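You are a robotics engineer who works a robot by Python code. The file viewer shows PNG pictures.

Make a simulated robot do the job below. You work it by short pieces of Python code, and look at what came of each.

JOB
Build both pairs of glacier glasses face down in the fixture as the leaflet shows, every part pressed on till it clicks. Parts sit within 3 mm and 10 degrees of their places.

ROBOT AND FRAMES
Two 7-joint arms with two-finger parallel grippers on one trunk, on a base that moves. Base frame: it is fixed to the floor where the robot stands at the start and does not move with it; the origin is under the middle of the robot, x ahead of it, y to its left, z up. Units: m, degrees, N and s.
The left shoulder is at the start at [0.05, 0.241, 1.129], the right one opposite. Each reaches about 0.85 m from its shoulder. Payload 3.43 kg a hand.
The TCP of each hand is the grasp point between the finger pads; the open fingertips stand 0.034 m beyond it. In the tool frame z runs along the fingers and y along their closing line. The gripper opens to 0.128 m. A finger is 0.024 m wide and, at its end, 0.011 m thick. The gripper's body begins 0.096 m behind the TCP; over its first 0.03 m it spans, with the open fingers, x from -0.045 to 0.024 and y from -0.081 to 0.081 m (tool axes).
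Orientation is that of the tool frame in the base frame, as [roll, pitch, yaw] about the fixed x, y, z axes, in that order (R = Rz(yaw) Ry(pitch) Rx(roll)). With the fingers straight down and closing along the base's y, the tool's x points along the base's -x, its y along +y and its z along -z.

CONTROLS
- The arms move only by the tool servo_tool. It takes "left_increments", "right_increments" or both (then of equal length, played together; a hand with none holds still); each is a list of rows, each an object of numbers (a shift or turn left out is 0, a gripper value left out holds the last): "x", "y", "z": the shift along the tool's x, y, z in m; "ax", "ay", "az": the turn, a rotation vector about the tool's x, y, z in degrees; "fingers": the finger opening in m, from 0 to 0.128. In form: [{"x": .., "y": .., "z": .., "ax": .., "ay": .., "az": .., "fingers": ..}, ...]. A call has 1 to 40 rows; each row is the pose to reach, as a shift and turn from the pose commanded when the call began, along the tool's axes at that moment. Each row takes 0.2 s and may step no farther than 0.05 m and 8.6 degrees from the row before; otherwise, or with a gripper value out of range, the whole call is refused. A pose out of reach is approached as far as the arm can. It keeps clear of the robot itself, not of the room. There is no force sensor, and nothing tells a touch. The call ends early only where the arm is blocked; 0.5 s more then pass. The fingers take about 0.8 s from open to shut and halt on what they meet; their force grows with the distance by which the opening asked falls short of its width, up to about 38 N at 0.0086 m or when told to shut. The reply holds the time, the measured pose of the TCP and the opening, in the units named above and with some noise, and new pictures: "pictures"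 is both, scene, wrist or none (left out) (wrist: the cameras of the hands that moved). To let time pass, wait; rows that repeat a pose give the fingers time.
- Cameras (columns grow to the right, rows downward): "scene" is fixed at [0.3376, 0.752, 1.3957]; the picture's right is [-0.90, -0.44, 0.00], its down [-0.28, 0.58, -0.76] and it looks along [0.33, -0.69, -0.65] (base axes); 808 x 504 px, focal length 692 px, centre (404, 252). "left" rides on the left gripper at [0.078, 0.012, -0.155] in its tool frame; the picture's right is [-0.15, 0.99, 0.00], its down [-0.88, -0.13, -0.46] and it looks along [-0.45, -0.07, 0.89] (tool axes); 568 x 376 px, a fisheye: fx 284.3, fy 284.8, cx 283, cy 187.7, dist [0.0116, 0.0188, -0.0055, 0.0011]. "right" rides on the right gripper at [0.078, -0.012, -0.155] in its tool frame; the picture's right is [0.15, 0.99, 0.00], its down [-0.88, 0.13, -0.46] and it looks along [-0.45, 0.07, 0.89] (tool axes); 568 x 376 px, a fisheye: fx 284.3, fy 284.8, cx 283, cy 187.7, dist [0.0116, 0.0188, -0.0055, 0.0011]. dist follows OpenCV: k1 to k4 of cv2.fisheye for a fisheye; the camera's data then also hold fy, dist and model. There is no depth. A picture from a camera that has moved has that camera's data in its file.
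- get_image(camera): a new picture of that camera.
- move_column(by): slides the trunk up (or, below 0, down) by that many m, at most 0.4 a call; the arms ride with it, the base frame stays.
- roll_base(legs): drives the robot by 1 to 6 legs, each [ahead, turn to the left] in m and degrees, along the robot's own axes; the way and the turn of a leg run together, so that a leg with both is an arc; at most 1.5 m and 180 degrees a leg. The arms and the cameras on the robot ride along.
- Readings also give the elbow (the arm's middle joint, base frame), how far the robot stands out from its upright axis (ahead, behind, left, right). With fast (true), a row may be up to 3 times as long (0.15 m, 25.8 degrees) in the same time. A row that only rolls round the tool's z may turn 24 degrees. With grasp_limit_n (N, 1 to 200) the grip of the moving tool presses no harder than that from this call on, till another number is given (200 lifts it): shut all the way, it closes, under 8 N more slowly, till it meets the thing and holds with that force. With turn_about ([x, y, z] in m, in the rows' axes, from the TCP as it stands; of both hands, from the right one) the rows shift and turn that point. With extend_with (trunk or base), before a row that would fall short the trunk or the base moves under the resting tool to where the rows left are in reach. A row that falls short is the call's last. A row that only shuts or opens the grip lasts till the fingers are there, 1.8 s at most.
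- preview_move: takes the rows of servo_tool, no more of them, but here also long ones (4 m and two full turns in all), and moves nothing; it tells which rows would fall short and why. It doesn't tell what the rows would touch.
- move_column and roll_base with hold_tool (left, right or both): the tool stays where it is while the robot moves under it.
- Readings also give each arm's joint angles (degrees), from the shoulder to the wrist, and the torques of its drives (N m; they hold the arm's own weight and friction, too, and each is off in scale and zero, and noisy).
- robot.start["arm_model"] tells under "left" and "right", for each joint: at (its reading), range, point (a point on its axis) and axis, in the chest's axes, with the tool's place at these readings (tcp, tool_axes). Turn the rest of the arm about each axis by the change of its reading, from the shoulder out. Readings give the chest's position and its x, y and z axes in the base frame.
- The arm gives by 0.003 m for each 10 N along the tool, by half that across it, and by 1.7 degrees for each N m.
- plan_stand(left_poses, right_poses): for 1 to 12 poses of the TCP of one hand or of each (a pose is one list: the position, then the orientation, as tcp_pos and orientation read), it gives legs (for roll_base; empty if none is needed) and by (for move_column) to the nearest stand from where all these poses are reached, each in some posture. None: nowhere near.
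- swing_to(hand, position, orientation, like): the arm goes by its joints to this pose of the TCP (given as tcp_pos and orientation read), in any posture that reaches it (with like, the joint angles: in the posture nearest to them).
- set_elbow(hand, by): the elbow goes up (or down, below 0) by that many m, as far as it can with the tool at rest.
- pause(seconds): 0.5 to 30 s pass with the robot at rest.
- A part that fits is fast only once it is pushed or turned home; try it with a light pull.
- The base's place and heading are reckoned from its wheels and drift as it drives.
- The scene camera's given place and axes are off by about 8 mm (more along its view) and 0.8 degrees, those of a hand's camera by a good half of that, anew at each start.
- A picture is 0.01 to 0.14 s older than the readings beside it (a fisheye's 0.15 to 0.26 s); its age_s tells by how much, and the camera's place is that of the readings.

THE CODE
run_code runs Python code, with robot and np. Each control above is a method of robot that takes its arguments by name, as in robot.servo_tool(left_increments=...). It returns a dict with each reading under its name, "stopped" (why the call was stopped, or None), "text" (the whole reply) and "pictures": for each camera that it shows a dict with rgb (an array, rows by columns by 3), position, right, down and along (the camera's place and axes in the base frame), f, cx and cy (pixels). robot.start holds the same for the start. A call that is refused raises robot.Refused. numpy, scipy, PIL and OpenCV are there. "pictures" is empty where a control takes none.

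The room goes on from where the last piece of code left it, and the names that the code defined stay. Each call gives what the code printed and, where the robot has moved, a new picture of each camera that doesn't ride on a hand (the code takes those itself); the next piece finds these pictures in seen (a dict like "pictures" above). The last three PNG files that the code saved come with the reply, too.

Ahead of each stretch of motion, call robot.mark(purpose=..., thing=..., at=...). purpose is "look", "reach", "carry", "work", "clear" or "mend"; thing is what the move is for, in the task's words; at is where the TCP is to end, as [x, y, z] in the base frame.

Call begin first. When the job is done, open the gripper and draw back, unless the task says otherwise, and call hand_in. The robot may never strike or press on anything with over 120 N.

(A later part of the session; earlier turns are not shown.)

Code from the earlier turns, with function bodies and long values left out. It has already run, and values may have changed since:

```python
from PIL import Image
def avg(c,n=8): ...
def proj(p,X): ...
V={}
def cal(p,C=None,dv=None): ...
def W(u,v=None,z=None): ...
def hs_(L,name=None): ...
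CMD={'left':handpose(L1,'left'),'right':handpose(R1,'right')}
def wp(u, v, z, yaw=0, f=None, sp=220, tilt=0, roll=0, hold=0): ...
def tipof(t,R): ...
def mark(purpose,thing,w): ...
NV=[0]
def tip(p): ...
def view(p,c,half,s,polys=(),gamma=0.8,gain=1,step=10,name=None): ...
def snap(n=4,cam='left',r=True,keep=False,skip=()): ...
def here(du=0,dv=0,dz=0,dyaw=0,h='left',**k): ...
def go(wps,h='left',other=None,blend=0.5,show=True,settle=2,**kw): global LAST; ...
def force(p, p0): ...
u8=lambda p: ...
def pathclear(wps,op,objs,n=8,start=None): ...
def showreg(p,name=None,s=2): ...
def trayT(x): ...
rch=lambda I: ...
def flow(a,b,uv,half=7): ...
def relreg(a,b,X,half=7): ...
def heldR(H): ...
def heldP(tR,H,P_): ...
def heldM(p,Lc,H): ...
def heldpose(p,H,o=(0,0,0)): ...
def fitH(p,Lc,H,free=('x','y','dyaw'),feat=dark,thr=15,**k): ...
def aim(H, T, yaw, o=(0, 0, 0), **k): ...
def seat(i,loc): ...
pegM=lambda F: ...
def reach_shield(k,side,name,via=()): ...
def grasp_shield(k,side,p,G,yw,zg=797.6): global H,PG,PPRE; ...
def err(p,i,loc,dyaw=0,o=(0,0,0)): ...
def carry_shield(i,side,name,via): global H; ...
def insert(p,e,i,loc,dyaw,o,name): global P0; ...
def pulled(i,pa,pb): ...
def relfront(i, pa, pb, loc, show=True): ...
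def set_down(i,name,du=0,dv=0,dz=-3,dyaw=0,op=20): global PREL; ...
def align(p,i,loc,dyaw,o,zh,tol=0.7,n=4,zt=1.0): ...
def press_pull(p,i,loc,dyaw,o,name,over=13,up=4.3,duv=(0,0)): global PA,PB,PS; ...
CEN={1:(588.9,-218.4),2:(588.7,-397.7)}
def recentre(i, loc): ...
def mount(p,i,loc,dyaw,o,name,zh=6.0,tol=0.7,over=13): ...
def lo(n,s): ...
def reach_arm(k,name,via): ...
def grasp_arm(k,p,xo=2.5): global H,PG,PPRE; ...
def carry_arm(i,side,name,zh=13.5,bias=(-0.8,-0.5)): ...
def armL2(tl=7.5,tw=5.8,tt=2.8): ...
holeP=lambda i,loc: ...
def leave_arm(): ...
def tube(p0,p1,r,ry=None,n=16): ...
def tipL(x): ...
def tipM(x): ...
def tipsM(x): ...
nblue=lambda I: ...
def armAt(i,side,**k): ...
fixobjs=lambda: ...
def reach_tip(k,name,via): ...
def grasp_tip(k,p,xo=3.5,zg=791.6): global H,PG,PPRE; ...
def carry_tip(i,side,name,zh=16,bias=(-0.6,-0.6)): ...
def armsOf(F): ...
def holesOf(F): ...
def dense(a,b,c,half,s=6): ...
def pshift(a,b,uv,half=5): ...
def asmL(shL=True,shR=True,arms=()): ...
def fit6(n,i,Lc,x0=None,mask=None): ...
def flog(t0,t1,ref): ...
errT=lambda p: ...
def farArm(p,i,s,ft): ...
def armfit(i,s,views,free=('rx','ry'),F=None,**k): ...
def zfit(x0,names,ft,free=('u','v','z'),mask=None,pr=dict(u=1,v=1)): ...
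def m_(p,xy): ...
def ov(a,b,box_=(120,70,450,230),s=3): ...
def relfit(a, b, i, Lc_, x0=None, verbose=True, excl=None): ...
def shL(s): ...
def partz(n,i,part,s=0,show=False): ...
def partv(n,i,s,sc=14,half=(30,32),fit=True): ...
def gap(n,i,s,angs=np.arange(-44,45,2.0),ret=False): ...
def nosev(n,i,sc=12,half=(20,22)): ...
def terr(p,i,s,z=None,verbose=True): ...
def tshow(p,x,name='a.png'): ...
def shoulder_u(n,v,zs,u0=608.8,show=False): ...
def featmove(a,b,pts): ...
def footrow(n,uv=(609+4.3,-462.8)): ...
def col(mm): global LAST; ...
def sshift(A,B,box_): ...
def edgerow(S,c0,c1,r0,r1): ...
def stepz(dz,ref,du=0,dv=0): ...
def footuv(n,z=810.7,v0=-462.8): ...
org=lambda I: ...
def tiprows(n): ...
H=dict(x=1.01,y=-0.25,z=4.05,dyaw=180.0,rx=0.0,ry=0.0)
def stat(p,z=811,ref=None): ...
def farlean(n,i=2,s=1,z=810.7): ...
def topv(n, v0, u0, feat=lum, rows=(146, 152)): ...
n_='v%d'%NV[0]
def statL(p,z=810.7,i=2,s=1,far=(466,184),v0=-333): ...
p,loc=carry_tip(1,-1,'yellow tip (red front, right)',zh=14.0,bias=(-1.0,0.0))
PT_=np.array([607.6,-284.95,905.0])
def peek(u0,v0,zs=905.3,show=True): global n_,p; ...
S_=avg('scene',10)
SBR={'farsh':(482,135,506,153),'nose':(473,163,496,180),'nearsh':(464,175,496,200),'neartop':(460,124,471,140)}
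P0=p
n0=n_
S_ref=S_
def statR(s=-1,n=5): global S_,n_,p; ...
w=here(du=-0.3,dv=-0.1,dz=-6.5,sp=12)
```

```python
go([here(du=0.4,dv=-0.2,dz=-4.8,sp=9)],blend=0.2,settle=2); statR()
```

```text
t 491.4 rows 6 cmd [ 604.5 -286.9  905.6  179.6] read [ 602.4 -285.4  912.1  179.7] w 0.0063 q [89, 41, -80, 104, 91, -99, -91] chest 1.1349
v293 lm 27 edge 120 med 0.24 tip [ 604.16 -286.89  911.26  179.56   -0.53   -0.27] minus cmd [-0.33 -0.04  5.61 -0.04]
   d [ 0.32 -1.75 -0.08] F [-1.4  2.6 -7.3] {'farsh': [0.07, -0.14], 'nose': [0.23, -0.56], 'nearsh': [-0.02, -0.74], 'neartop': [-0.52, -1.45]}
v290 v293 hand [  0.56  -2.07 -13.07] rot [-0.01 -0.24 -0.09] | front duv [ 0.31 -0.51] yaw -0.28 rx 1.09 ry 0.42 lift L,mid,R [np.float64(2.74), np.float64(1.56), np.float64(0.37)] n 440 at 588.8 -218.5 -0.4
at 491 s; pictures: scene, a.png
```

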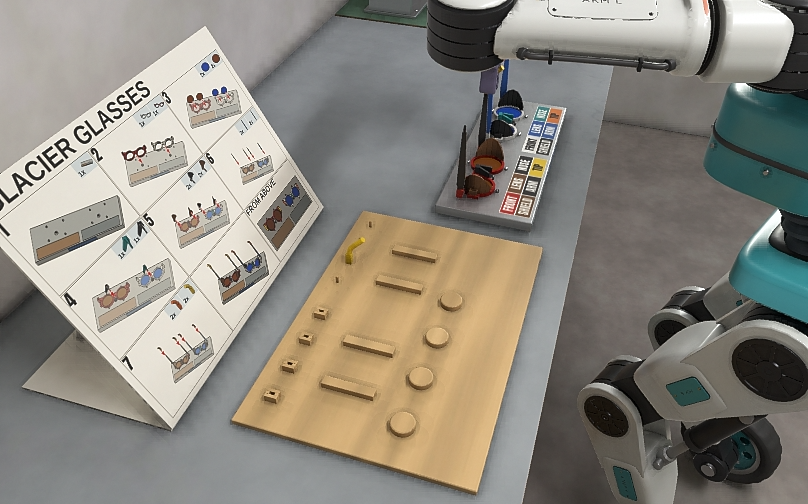

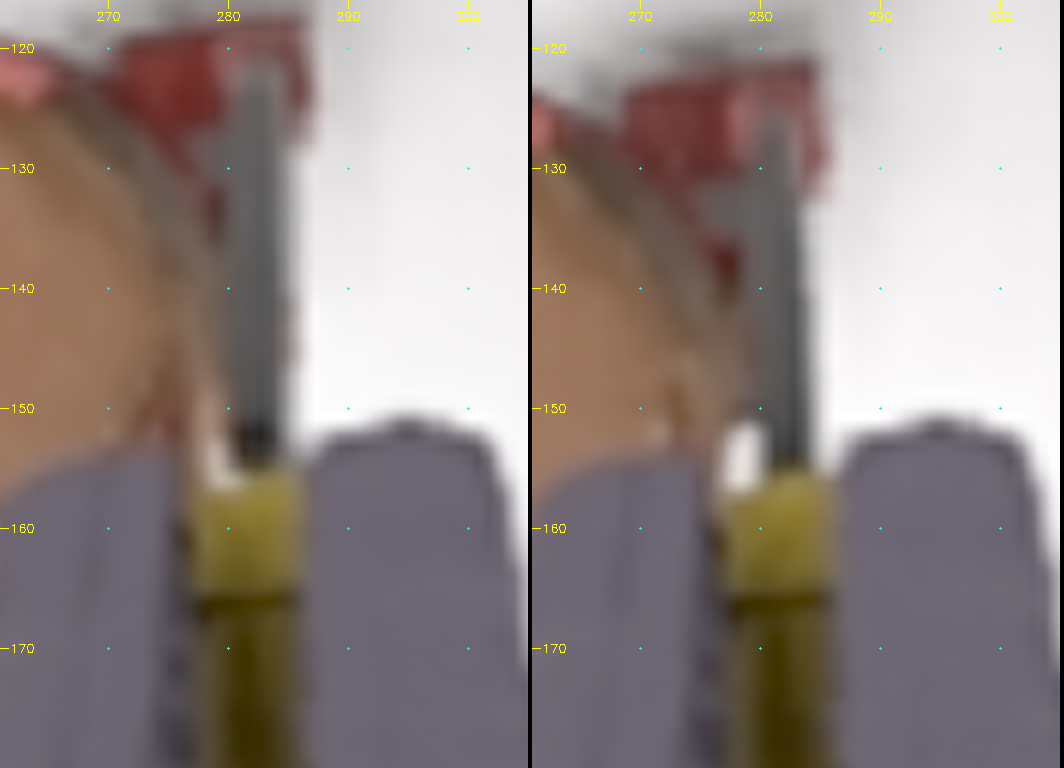

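```python
go([here(du=0.0,dv=-0.1,dz=-3.8,sp=8)],blend=0.2,settle=2); statR()
```

```text
t 492.7 rows 6 cmd [ 604.5 -287.   901.8  179.6] read [ 602.3 -285.8  911.7  179.6] w 0.0063 q [88, 41, -80, 104, 91, -99, -91] chest 1.1358
v294 lm 28 edge 119 med 0.22 tip [ 604.19 -287.3   910.87  179.59   -0.44   -0.42] minus cmd [-0.3  -0.34  9.02 -0.01]
   d [ 0.34 -2.17 -0.48] F [ -1.7   2.5 -14.8] {'farsh': [0.1, -0.13], 'nose': [0.21, -0.82], 'nearsh': [0.03, -1.08], 'neartop': [-0.56, -2.11]}
v290 v294 hand [  0.59  -2.47 -13.46] rot [ 0.02 -0.15 -0.24] | front duv [ 0.38 -0.54] yaw -0.26 rx 1.28 ry 0.47 lift L,mid,R [np.float64(3.06), np.float64(1.68), np.float64(0.3)] n 440 at 588.8 -218.5 -0.4
at 493 s; pictures: scene, a.png
```

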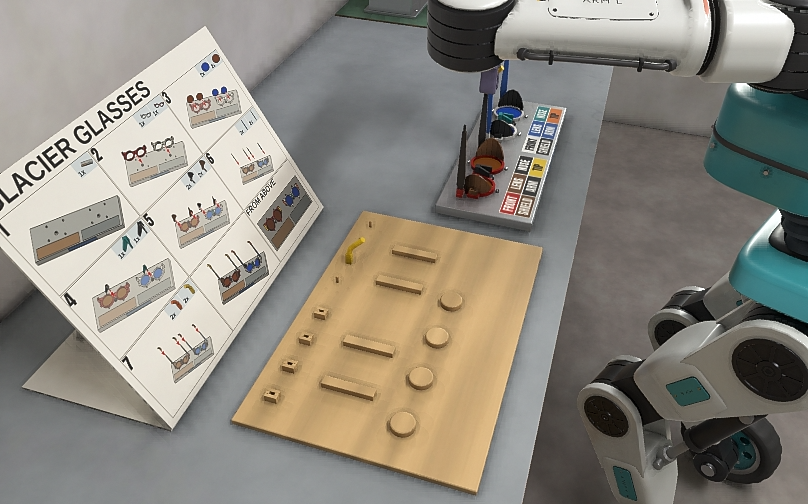

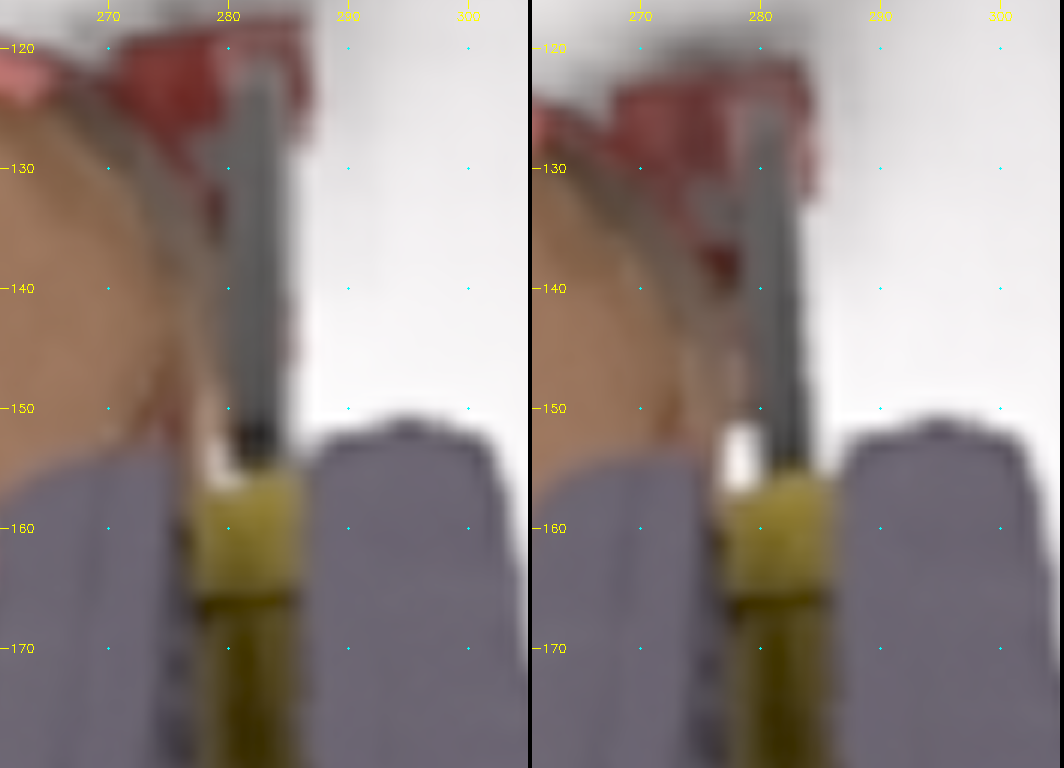

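```python
go([here(dz=4.5,sp=10),here(du=-0.6,dv=0.3,dz=8.3,sp=8)],blend=0.2,settle=2); statR()
```

```text
t 494.4 rows 8 cmd [ 603.9 -286.7  910.1  179.6] read [ 602.6 -285.1  912.3  179.6] w 0.0063 q [88, 41, -80, 104, 91, -100, -91] chest 1.1362
v295 lm 27 edge 120 med 0.24 tip [ 604.38 -286.35  911.5   179.58    0.     -0.08] minus cmd [ 0.5   0.31  1.35 -0.02]
   d [ 0.48 -1.18  0.12] F [-0.3 -0.2 -0.3] {'farsh': [-0.15, -0.12], 'nose': [-0.32, -0.51], 'nearsh': [-0.43, -0.54], 'neartop': [-0.67, -0.31]}
v290 v295 hand [  0.78  -1.52 -12.83] rot [0.01 0.29 0.11] | front duv [ 1.07 -1.57] yaw -0.17 rx 0.12 ry 0.05 lift L,mid,R [np.float64(0.22), np.float64(0.09), np.float64(-0.04)] n 440 at 588.8 -218.5 -0.4
at 494 s; pictures: scene, a.png
```

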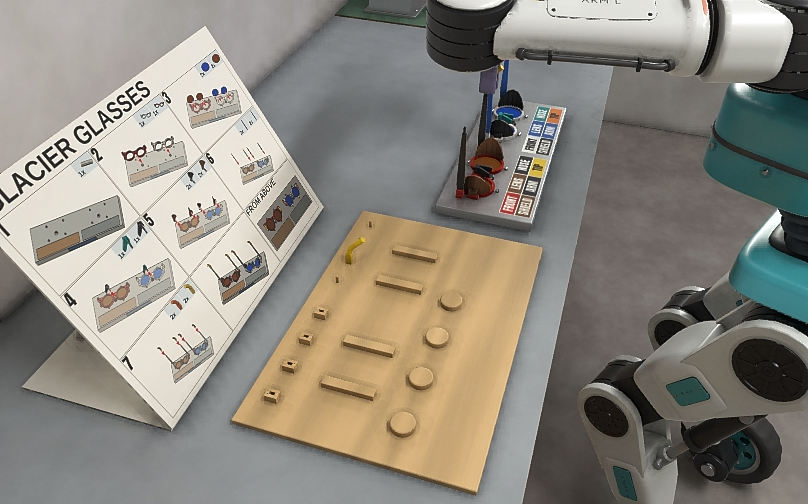

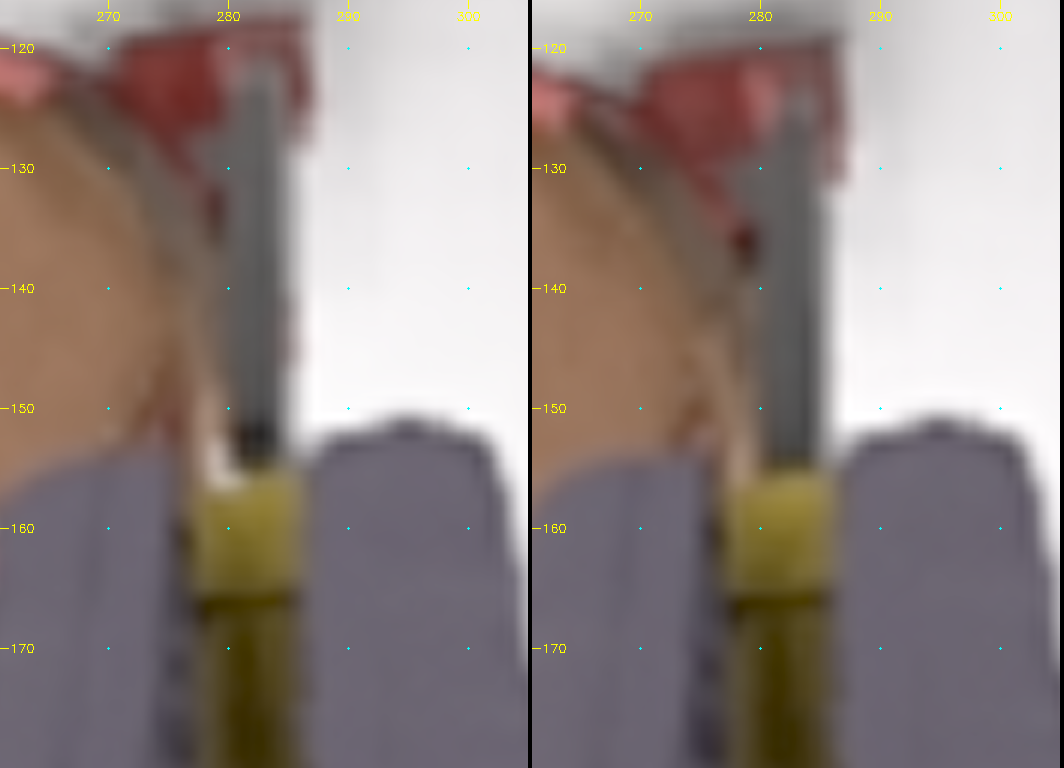

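```python
print(CEN); nA=n_; SA_=S_
go([here(du=-0.2,dv=1.0,dz=1.5,sp=5)],blend=0.1,settle=2); statR()
relfit(nA,n_,1,asmL(arms=(1,))); print({k:sshift(SA_,S_,b)[0] for k,b in SBR.items()})
```

```text
{1: (588.9, -218.4), 2: (588.7, -397.7)}
t 495.5 rows 5 cmd [ 603.7 -285.7  911.6  179.6] read [ 601.9 -283.7  914.6  179.6] w 0.0063 q [88, 41, -79, 104, 91, -100, -91] chest 1.1362
v296 lm 27 edge 120 med 0.23 tip [ 604.2  -285.5   912.52  179.59   -0.03   -0.11] minus cmd [ 0.51  0.16  0.87 -0.01]
   d [ 0.3  -0.34  1.15] F [-0.8  0.8  0.3] {'farsh': [-0.11, -0.18], 'nose': [-0.29, -0.71], 'nearsh': [-0.35, -0.56], 'neartop': [-0.41, -0.0]}
v290 v296 hand [  0.6   -0.67 -11.81] rot [0.03 0.26 0.07] | front duv [ 1.14 -1.48] yaw -0.03 rx -0.26 ry -0.26 lift L,mid,R [np.float64(-0.17), np.float64(0.12), np.float64(0.4)] n 440 at 588.8 -218.5 -0.4
v295 v296 hand [-0.18  0.85  1.02] rot [ 0.01 -0.03 -0.04] | front duv [ 0.19 -0.06] yaw 0.24 rx -0.34 ry -0.26 lift L,mid,R [np.float64(-0.01), np.float64(0.35), np.float64(0.72)] n 447 at 589.8 -219.9 -0.5
{'farsh': [0.05, -0.06], 'nose': [0.06, -0.18], 'nearsh': [0.06, -0.01], 'neartop': [0.25, 0.25]}
at 496 s; pictures: scene, a.png
```

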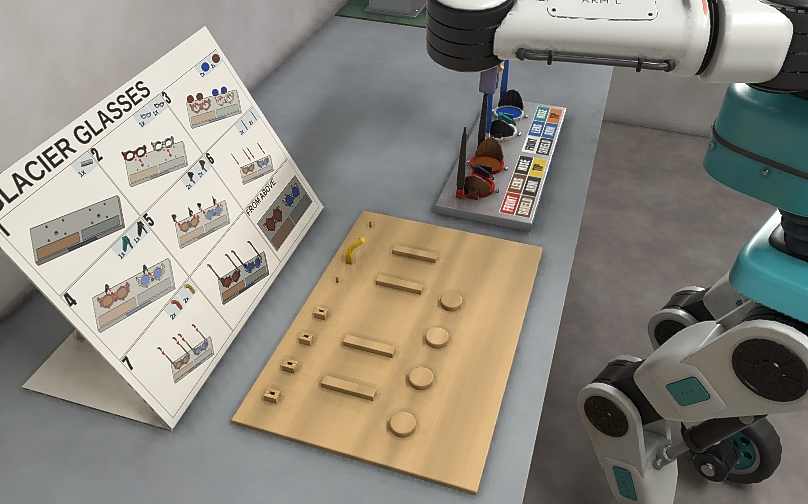

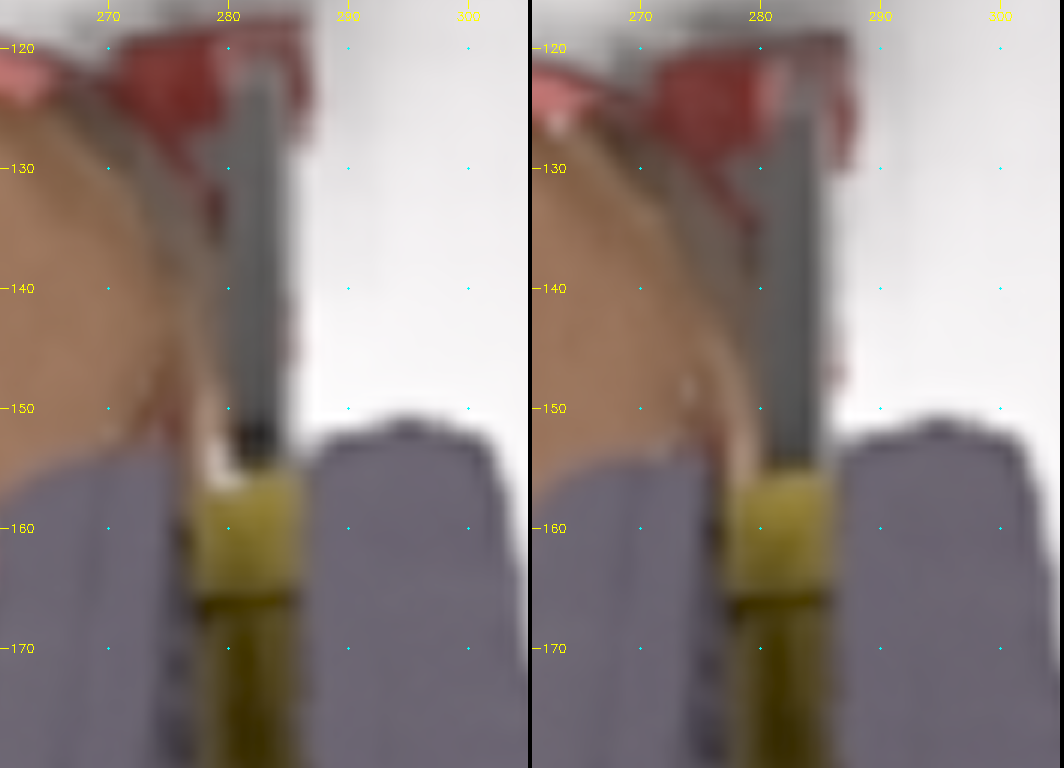

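```python
go([here(du=-0.15,dv=0.6,dz=0.6,sp=5)],blend=0.1,settle=2); statR()
relfit(nA,n_,1,asmL(arms=(1,))); print({k:sshift(SA_,S_,b)[0] for k,b in SBR.items()})
```

```text
t 496.4 rows 4 cmd [ 603.5 -285.1  912.2  179.6] read [ 602.2 -282.4  913.4  179.6] w 0.0063 q [88, 41, -79, 104, 91, -100, -91] chest 1.1362
v297 lm 28 edge 119 med 0.24 tip [ 603.91 -284.41  912.49  179.6    -0.04   -0.14] minus cmd [ 0.37  0.65  0.25 -0.  ]
   d [0.02 0.75 1.12] F [-0.5  0.1 -0.1] {'farsh': [-0.17, -0.14], 'nose': [-0.36, -0.47], 'nearsh': [-0.41, -0.34], 'neartop': [-0.3, -0.11]}
v290 v297 hand [  0.31   0.41 -11.83] rot [0.03 0.25 0.04] | front duv [ 0.89 -0.66] yaw -0.02 rx -0.39 ry -0.33 lift L,mid,R [np.float64(-0.49), np.float64(-0.07), np.float64(0.35)] n 440 at 588.8 -218.5 -0.4
v295 v297 hand [-0.47  1.94  1.  ] rot [ 0.02 -0.05 -0.07] | front duv [-0.01  0.67] yaw 0.21 rx -0.43 ry -0.34 lift L,mid,R [np.float64(-0.16), np.float64(0.31), np.float64(0.78)] n 447 at 589.8 -219.9 -0.5
{'farsh': [-0.01, -0.01], 'nose': [-0.06, 0.04], 'nearsh': [0.0, 0.23], 'neartop': [0.35, 0.18]}
at 496 s; pictures: scene, a.png
```

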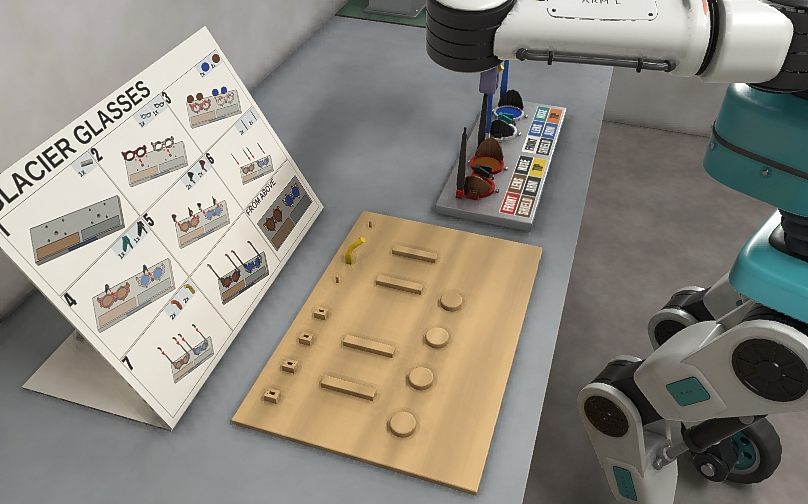

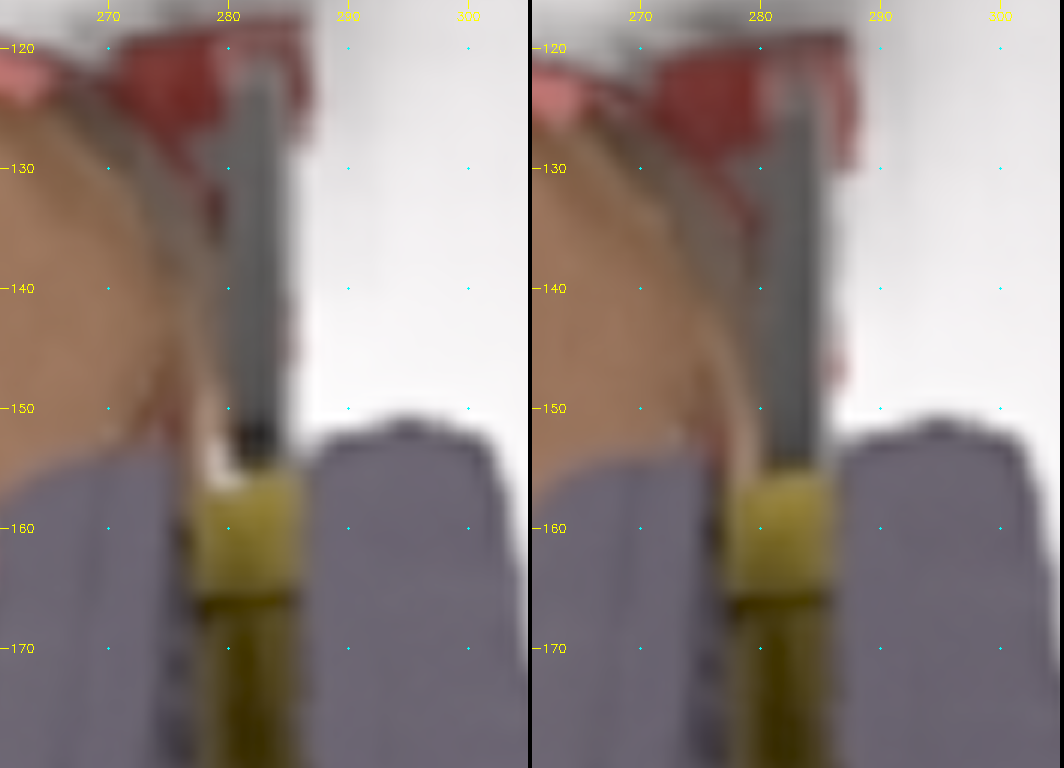

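```python
go([here(dz=0.8,sp=5)],blend=0.1,settle=2); statR()
relfit(nA,n_,1,asmL(arms=(1,))); print({k:sshift(SA_,S_,b)[0] for k,b in SBR.items()})
```

```text
t 497.3 rows 4 cmd [ 603.5 -285.1  913.   179.6] read [ 599.1 -284.5  916.6  179.6] w 0.0063 q [89, 41, -79, 105, 92, -100, -91] chest 1.1362
v298 lm 29 edge 119 med 0.22 tip [ 602.19 -285.07  914.38  179.6    -0.04   -0.13] minus cmd [-1.35 -0.01  1.33 -0.  ]
   d [-1.71  0.09  3.01] F [ 0.9 -1.5 -0.6] {'farsh': [0.12, -0.14], 'nose': [0.0, -0.51], 'nearsh': [-0.06, -0.53], 'neartop': [-0.31, -0.38]}
v290 v298 hand [-1.41 -0.24 -9.95] rot [0.03 0.25 0.05] | front duv [ 0.47 -1.62] yaw -0.24 rx -0.15 ry -0.10 lift L,mid,R [np.float64(-0.4), np.float64(-0.24), np.float64(-0.08)] n 440 at 588.8 -218.5 -0.4
v295 v298 hand [-2.19  1.28  2.88] rot [ 0.02 -0.04 -0.06] | front duv [-0.52 -0.16] yaw -0.02 rx -0.27 ry -0.15 lift L,mid,R [np.float64(-0.44), np.float64(-0.15), np.float64(0.14)] n 447 at 589.8 -219.9 -0.5
{'farsh': [0.28, -0.01], 'nose': [0.3, -0.01], 'nearsh': [0.34, -0.0], 'neartop': [0.35, -0.12]}
at 497 s; pictures: scene, a.png
```

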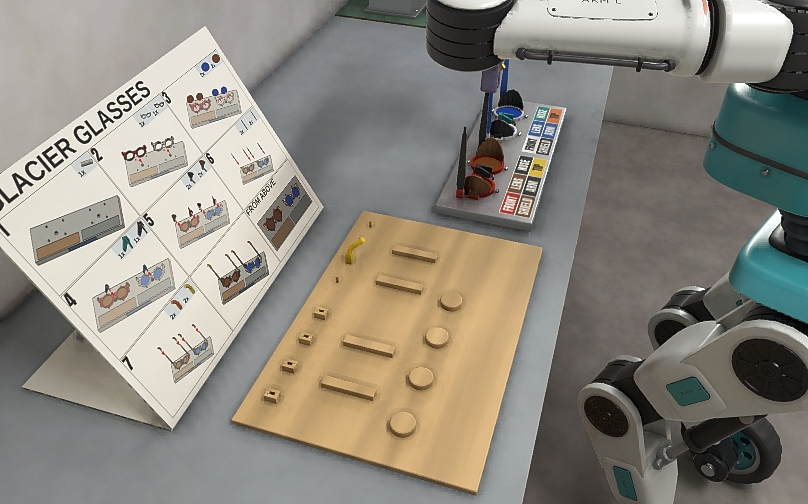

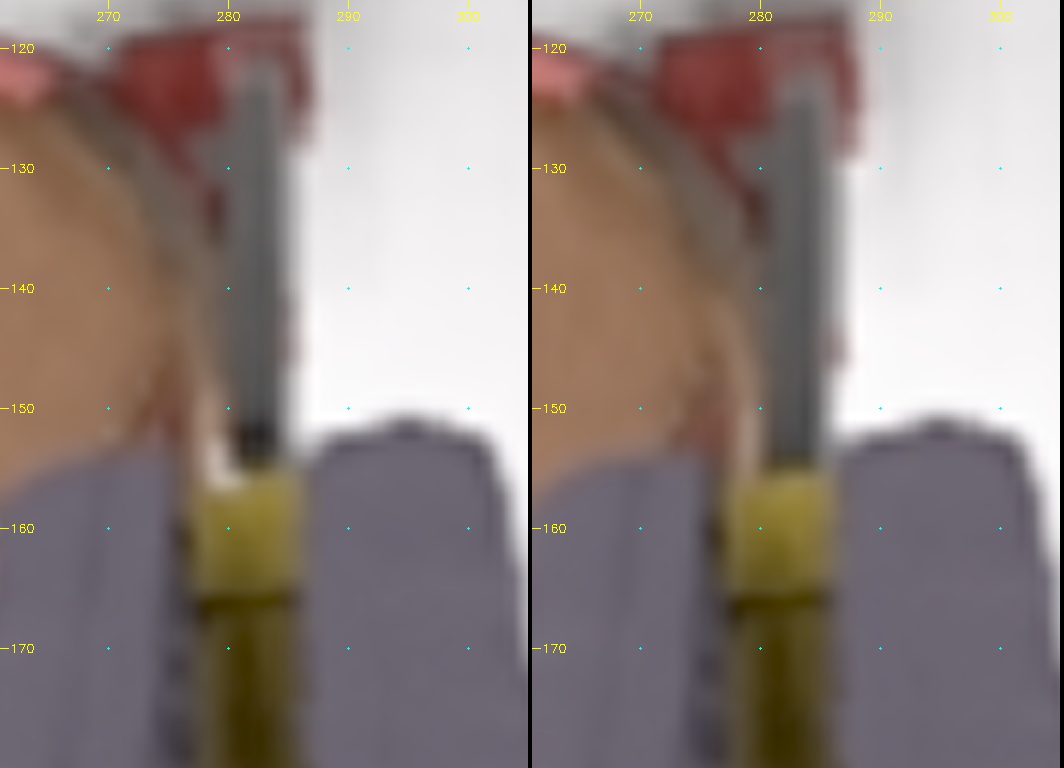

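```python
ims=[Image.fromarray(u8(S)).crop((468,78,512,160)).resize((44*11,82*11),Image.BICUBIC) for S in(SA_,S_)]
im=Image.new('RGB',(44*22,82*11)); im.paste(ims[0],(0,0)); im.paste(ims[1],(44*11,0)); im.save('s.png')
hs_([view(V[n],(283,138),(15,26),12,gamma=0.8) for n in('v295','v297','v298')],'a.png')
for b in [(479,88,491,104),(478,104,488,122),(476,122,487,140)]: print(b,sshift(SA_,S_,b))
for n in('v295','v297','v298'):
    q=V[n]; print(n,pshift.__doc__ if False else '',np.round(proj(cal(q),W(np.array([[607.6+1,-285.5,810.7]]))),1))
```

```text
(479, 88, 491, 104) ([1.33, -1.33], 0.15)
(478, 104, 488, 122) ([1.33, -2.42], 0.11)
(476, 122, 487, 140) ([0.73, -0.09], 0.12)
v295  [[282.7 126.7]]
v297  [[284.4 125.9]]
v298  [[283.5 123.9]]
at 497 s; pictures: s.png, a.png
```

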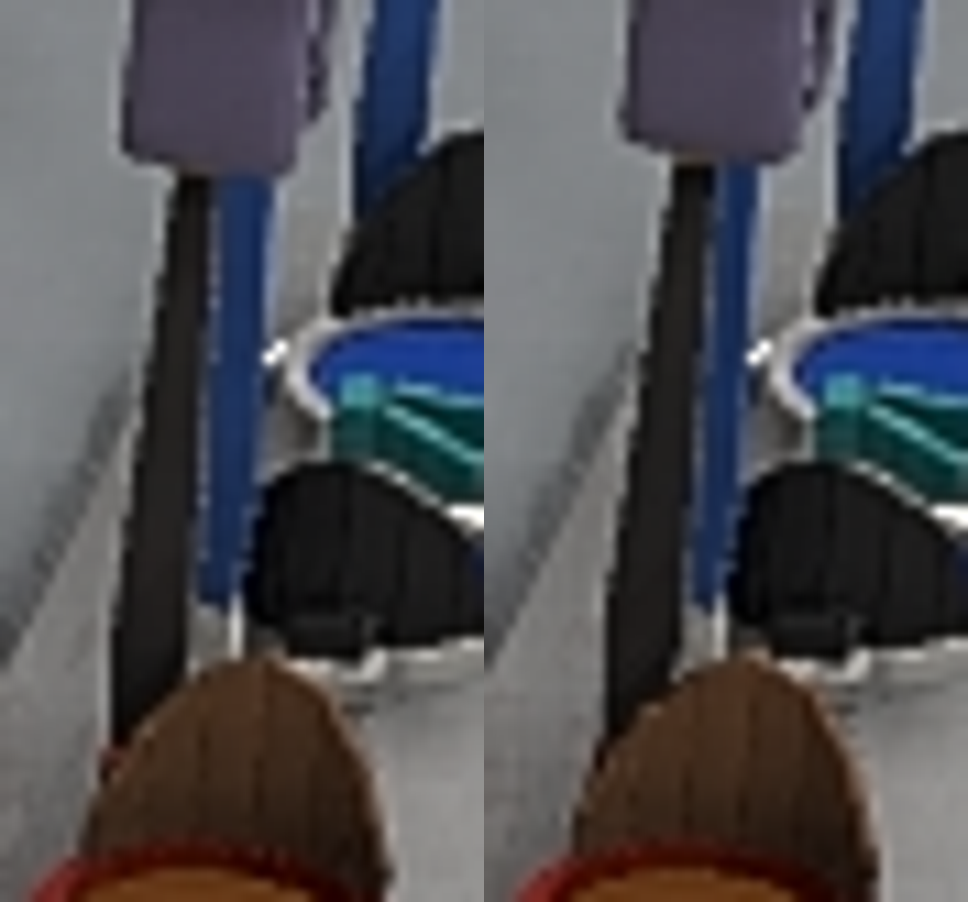

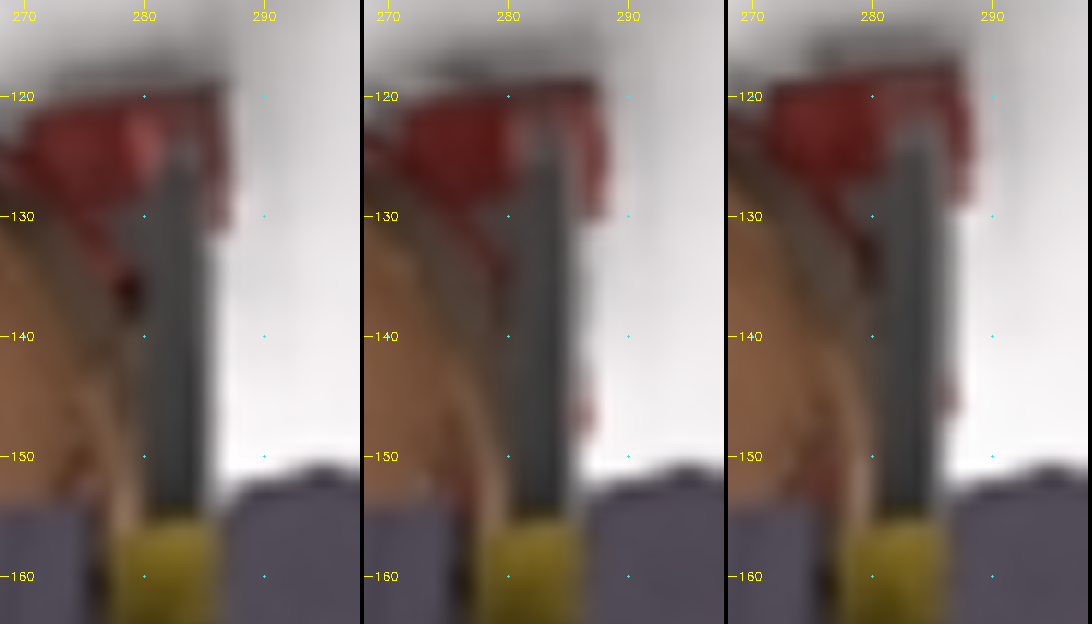

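```python
print(tipof(*CMD['left']).round(2))
mark("mend","black arm with yellow tip",wp(604.4,-287.9,905,179.6))
go([wp(604.2,-287.1,911.5,179.6,sp=7),wp(604.4,-287.8,906.5,179.6,sp=8)],blend=0.2,settle=2); statR()
```

```text
[ 603.53 -285.06  913.05  179.6    -0.     -0.  ]
t 499.2 rows 9 cmd [ 604.4 -287.8  906.5  179.6] read [ 602.  -286.7  911.9  179.6] w 0.0063 q [88, 41, -79, 104, 91, -99, -91] chest 1.1362
v299 lm 27 edge 119 med 0.22 tip [ 603.54 -287.25  910.97  179.57   -0.16   -0.21] minus cmd [-0.86  0.55  4.47 -0.03]
   d [-0.34 -2.1  -0.39] F [-0.7  2.2 -7.8] {'farsh': [-0.15, -0.16], 'nose': [-0.13, -0.95], 'nearsh': [-0.29, -1.09], 'neartop': [-0.06, -1.54]}
v290 v299 hand [ -0.06  -2.43 -13.35] rot [ 0.    0.13 -0.02] | front duv [ 1.3 -2.1] yaw 0.15 rx 0.84 ry 0.45 lift L,mid,R [np.float64(1.83), np.float64(0.92), np.float64(0.01)] n 440 at 588.8 -218.5 -0.4
at 499 s; pictures: scene, a.png
```

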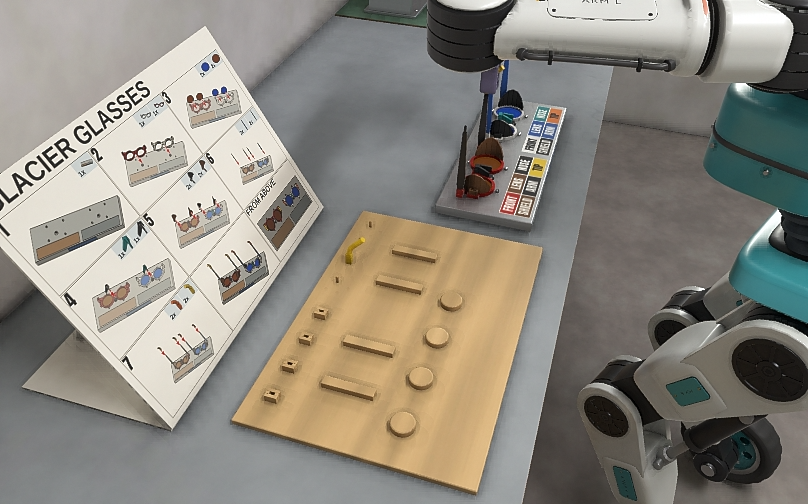

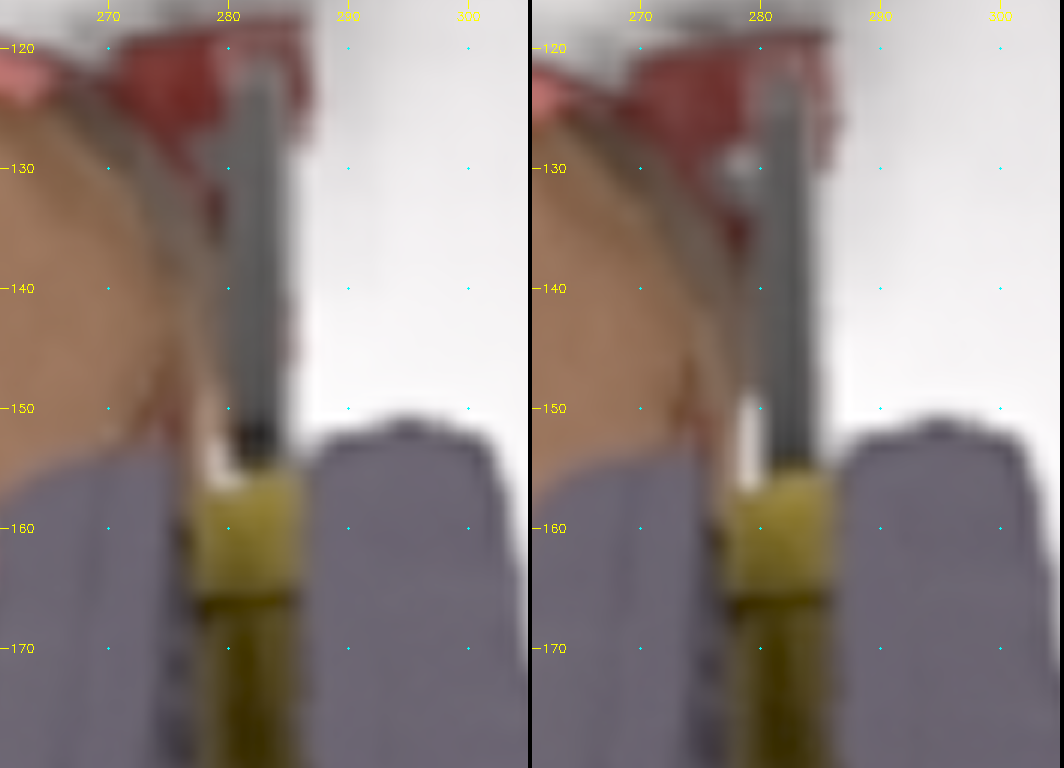

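```python
go([here(du=1.2,dv=-0.8,dz=-1.0,sp=5),here(du=1.3,dv=-0.8,dz=-3.6,sp=8)],blend=0.2,settle=2); statR()
```

```text
t 500.8 rows 7 cmd [ 605.7 -288.6  902.9  179.6] read [ 603.5 -287.2  912.5  179.7] w 0.0063 q [88, 41, -79, 104, 91, -99, -92] chest 1.1353
v300 lm 27 edge 118 med 0.22 tip [ 606.27 -288.8   910.9   179.54   -0.3    -0.36] minus cmd [ 0.57 -0.2   8.   -0.06]
   d [ 2.41 -3.67 -0.45] F [ -0.7   2.  -13.4] {'farsh': [-0.22, -0.16], 'nose': [0.02, -1.43], 'nearsh': [-0.2, -1.79], 'neartop': [-1.0, -2.86]}
v290 v300 hand [  2.67  -3.98 -13.42] rot [-0.02 -0.01 -0.18] | front duv [ 1.53 -2.25] yaw 0.04 rx 1.41 ry 0.77 lift L,mid,R [np.float64(3.35), np.float64(1.82), np.float64(0.29)] n 440 at 588.8 -218.5 -0.4
at 501 s; pictures: scene, a.png
```

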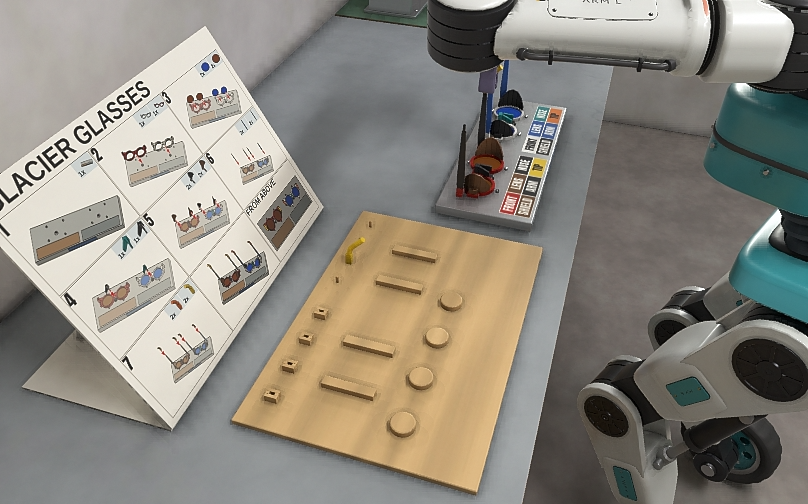

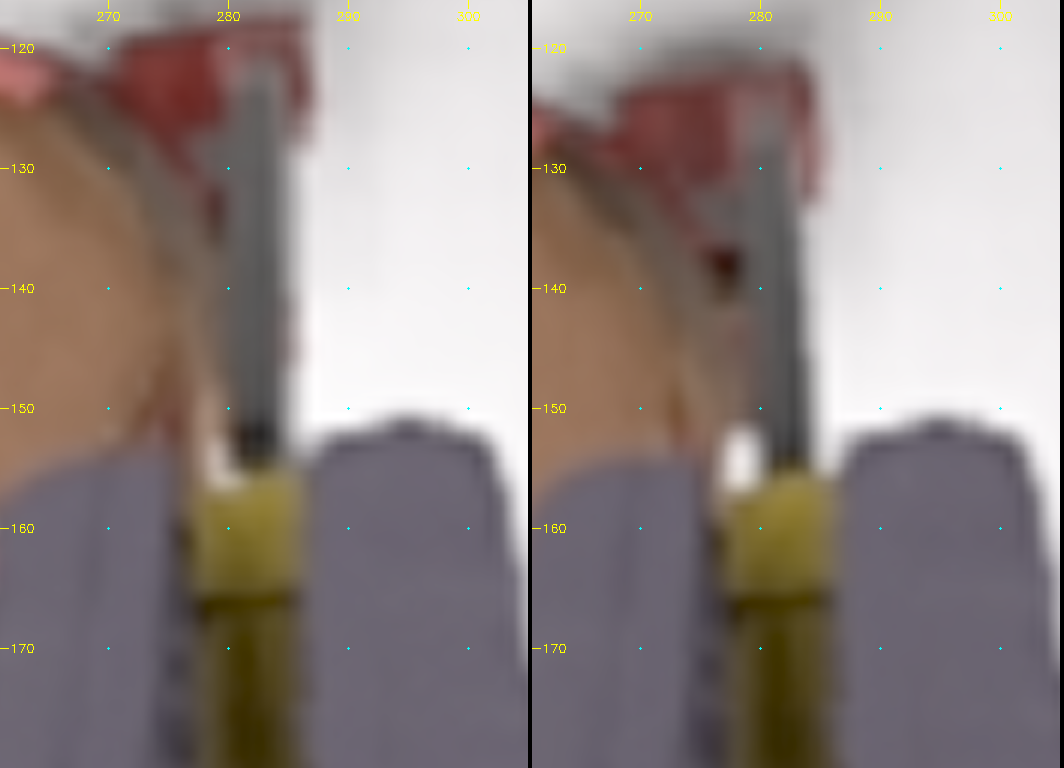

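```python
go([here(du=-0.2,dz=3.6,sp=10),here(du=-0.7,dv=0.5,dz=5.8,sp=7),here(du=-1.5,dv=1.4,dz=7.3,sp=5)],blend=0.2,settle=2); statR(); nA=n_; SA_=S_
```

```text
t 502.7 rows 9 cmd [ 604.2 -287.2  910.2  179.6] read [ 601.6 -286.6  912.3  179.8] w 0.0063 q [88, 41, -79, 104, 91, -100, -91] chest 1.1357
v301 lm 28 edge 121 med 0.24 tip [ 604.21 -286.4   911.6   179.57   -0.04   -0.11] minus cmd [ 0.01  0.8   1.4  -0.03]
   d [ 0.32 -1.24  0.23] F [-0.2  1.9  0.2] {'farsh': [-0.08, -0.15], 'nose': [-0.24, -0.65], 'nearsh': [-0.37, -0.64], 'neartop': [-0.39, -0.48]}
v290 v301 hand [  0.61  -1.58 -12.73] rot [0.   0.25 0.07] | front duv [ 1.19 -1.83] yaw -0.04 rx 0.19 ry -0.13 lift L,mid,R [np.float64(0.17), np.float64(-0.04), np.float64(-0.25)] n 440 at 588.8 -218.5 -0.4
at 503 s; pictures: scene, a.png
```

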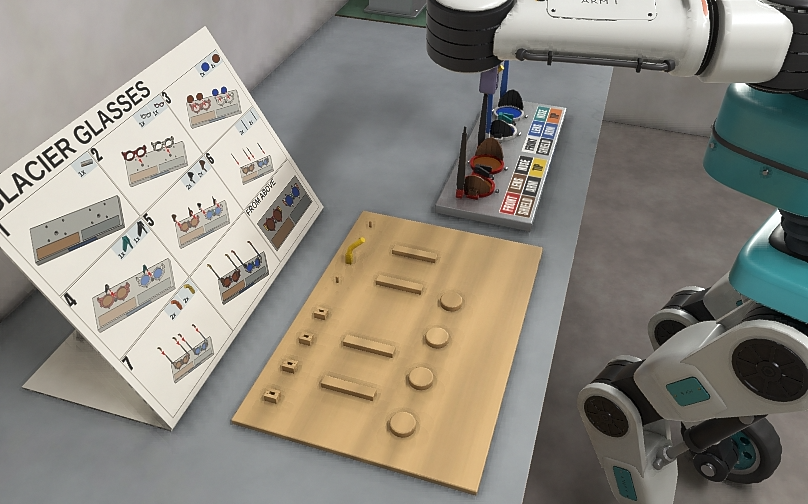

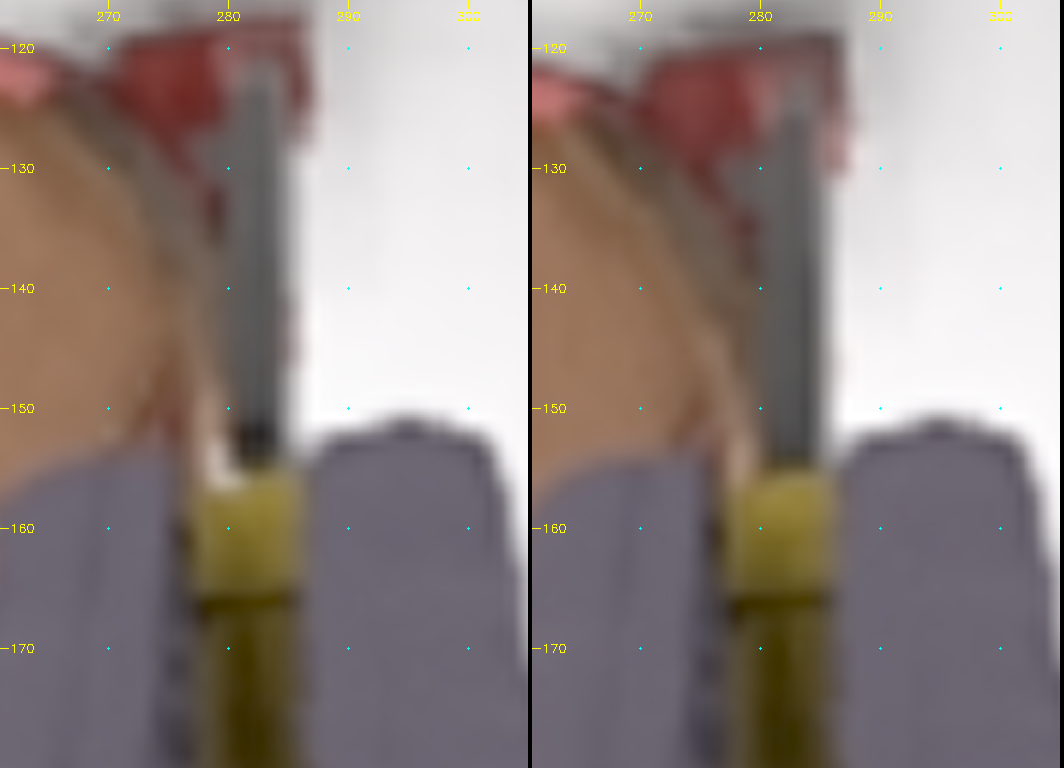

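```python
mark("work","black arm with yellow tip",here(dv=1.3,dz=1.3))
go([here(du=0.0,dv=1.3,dz=1.3,sp=5)],blend=0.1,settle=2); statR()
relfit(nA,n_,1,asmL(arms=(1,))); print({k:sshift(SA_,S_,b)[0] for k,b in SBR.items()})
```

```text
t 503.8 rows 5 cmd [ 604.2 -285.9  911.5  179.6] read [ 600.7 -284.4  914.3  179.8] w 0.0063 q [88, 41, -79, 104, 91, -100, -91] chest 1.1357
v302 lm 28 edge 121 med 0.19 tip [ 602.96 -285.12  912.47  179.59    0.     -0.1 ] minus cmd [-1.24  0.78  0.97 -0.01]
   d [-0.94  0.04  1.1 ] F [ 0.3 -0.5 -0. ] {'farsh': [0.15, -0.2], 'nose': [0.02, -0.42], 'nearsh': [-0.01, -0.33], 'neartop': [0.21, -0.27]}
v290 v302 hand [ -0.64  -0.3  -11.86] rot [0.02 0.29 0.08] | front duv [ 0.51 -0.83] yaw -0.14 rx -0.26 ry -0.52 lift L,mid,R [np.float64(-0.33), np.float64(-0.05), np.float64(0.24)] n 440 at 588.8 -218.5 -0.4
v301 v302 hand [-1.26  1.29  0.87] rot [0.02 0.04 0.01] | front duv [-0.6   1.04] yaw -0.01 rx -0.13 ry -0.23 lift L,mid,R [np.float64(-0.23), np.float64(-0.08), np.float64(0.06)] n 448 at 589.9 -220.2 -0.2
{'farsh': [0.23, -0.05], 'nose': [0.24, 0.22], 'nearsh': [0.33, 0.31], 'neartop': [0.6, 0.07]}
at 504 s; pictures: scene, a.png
```

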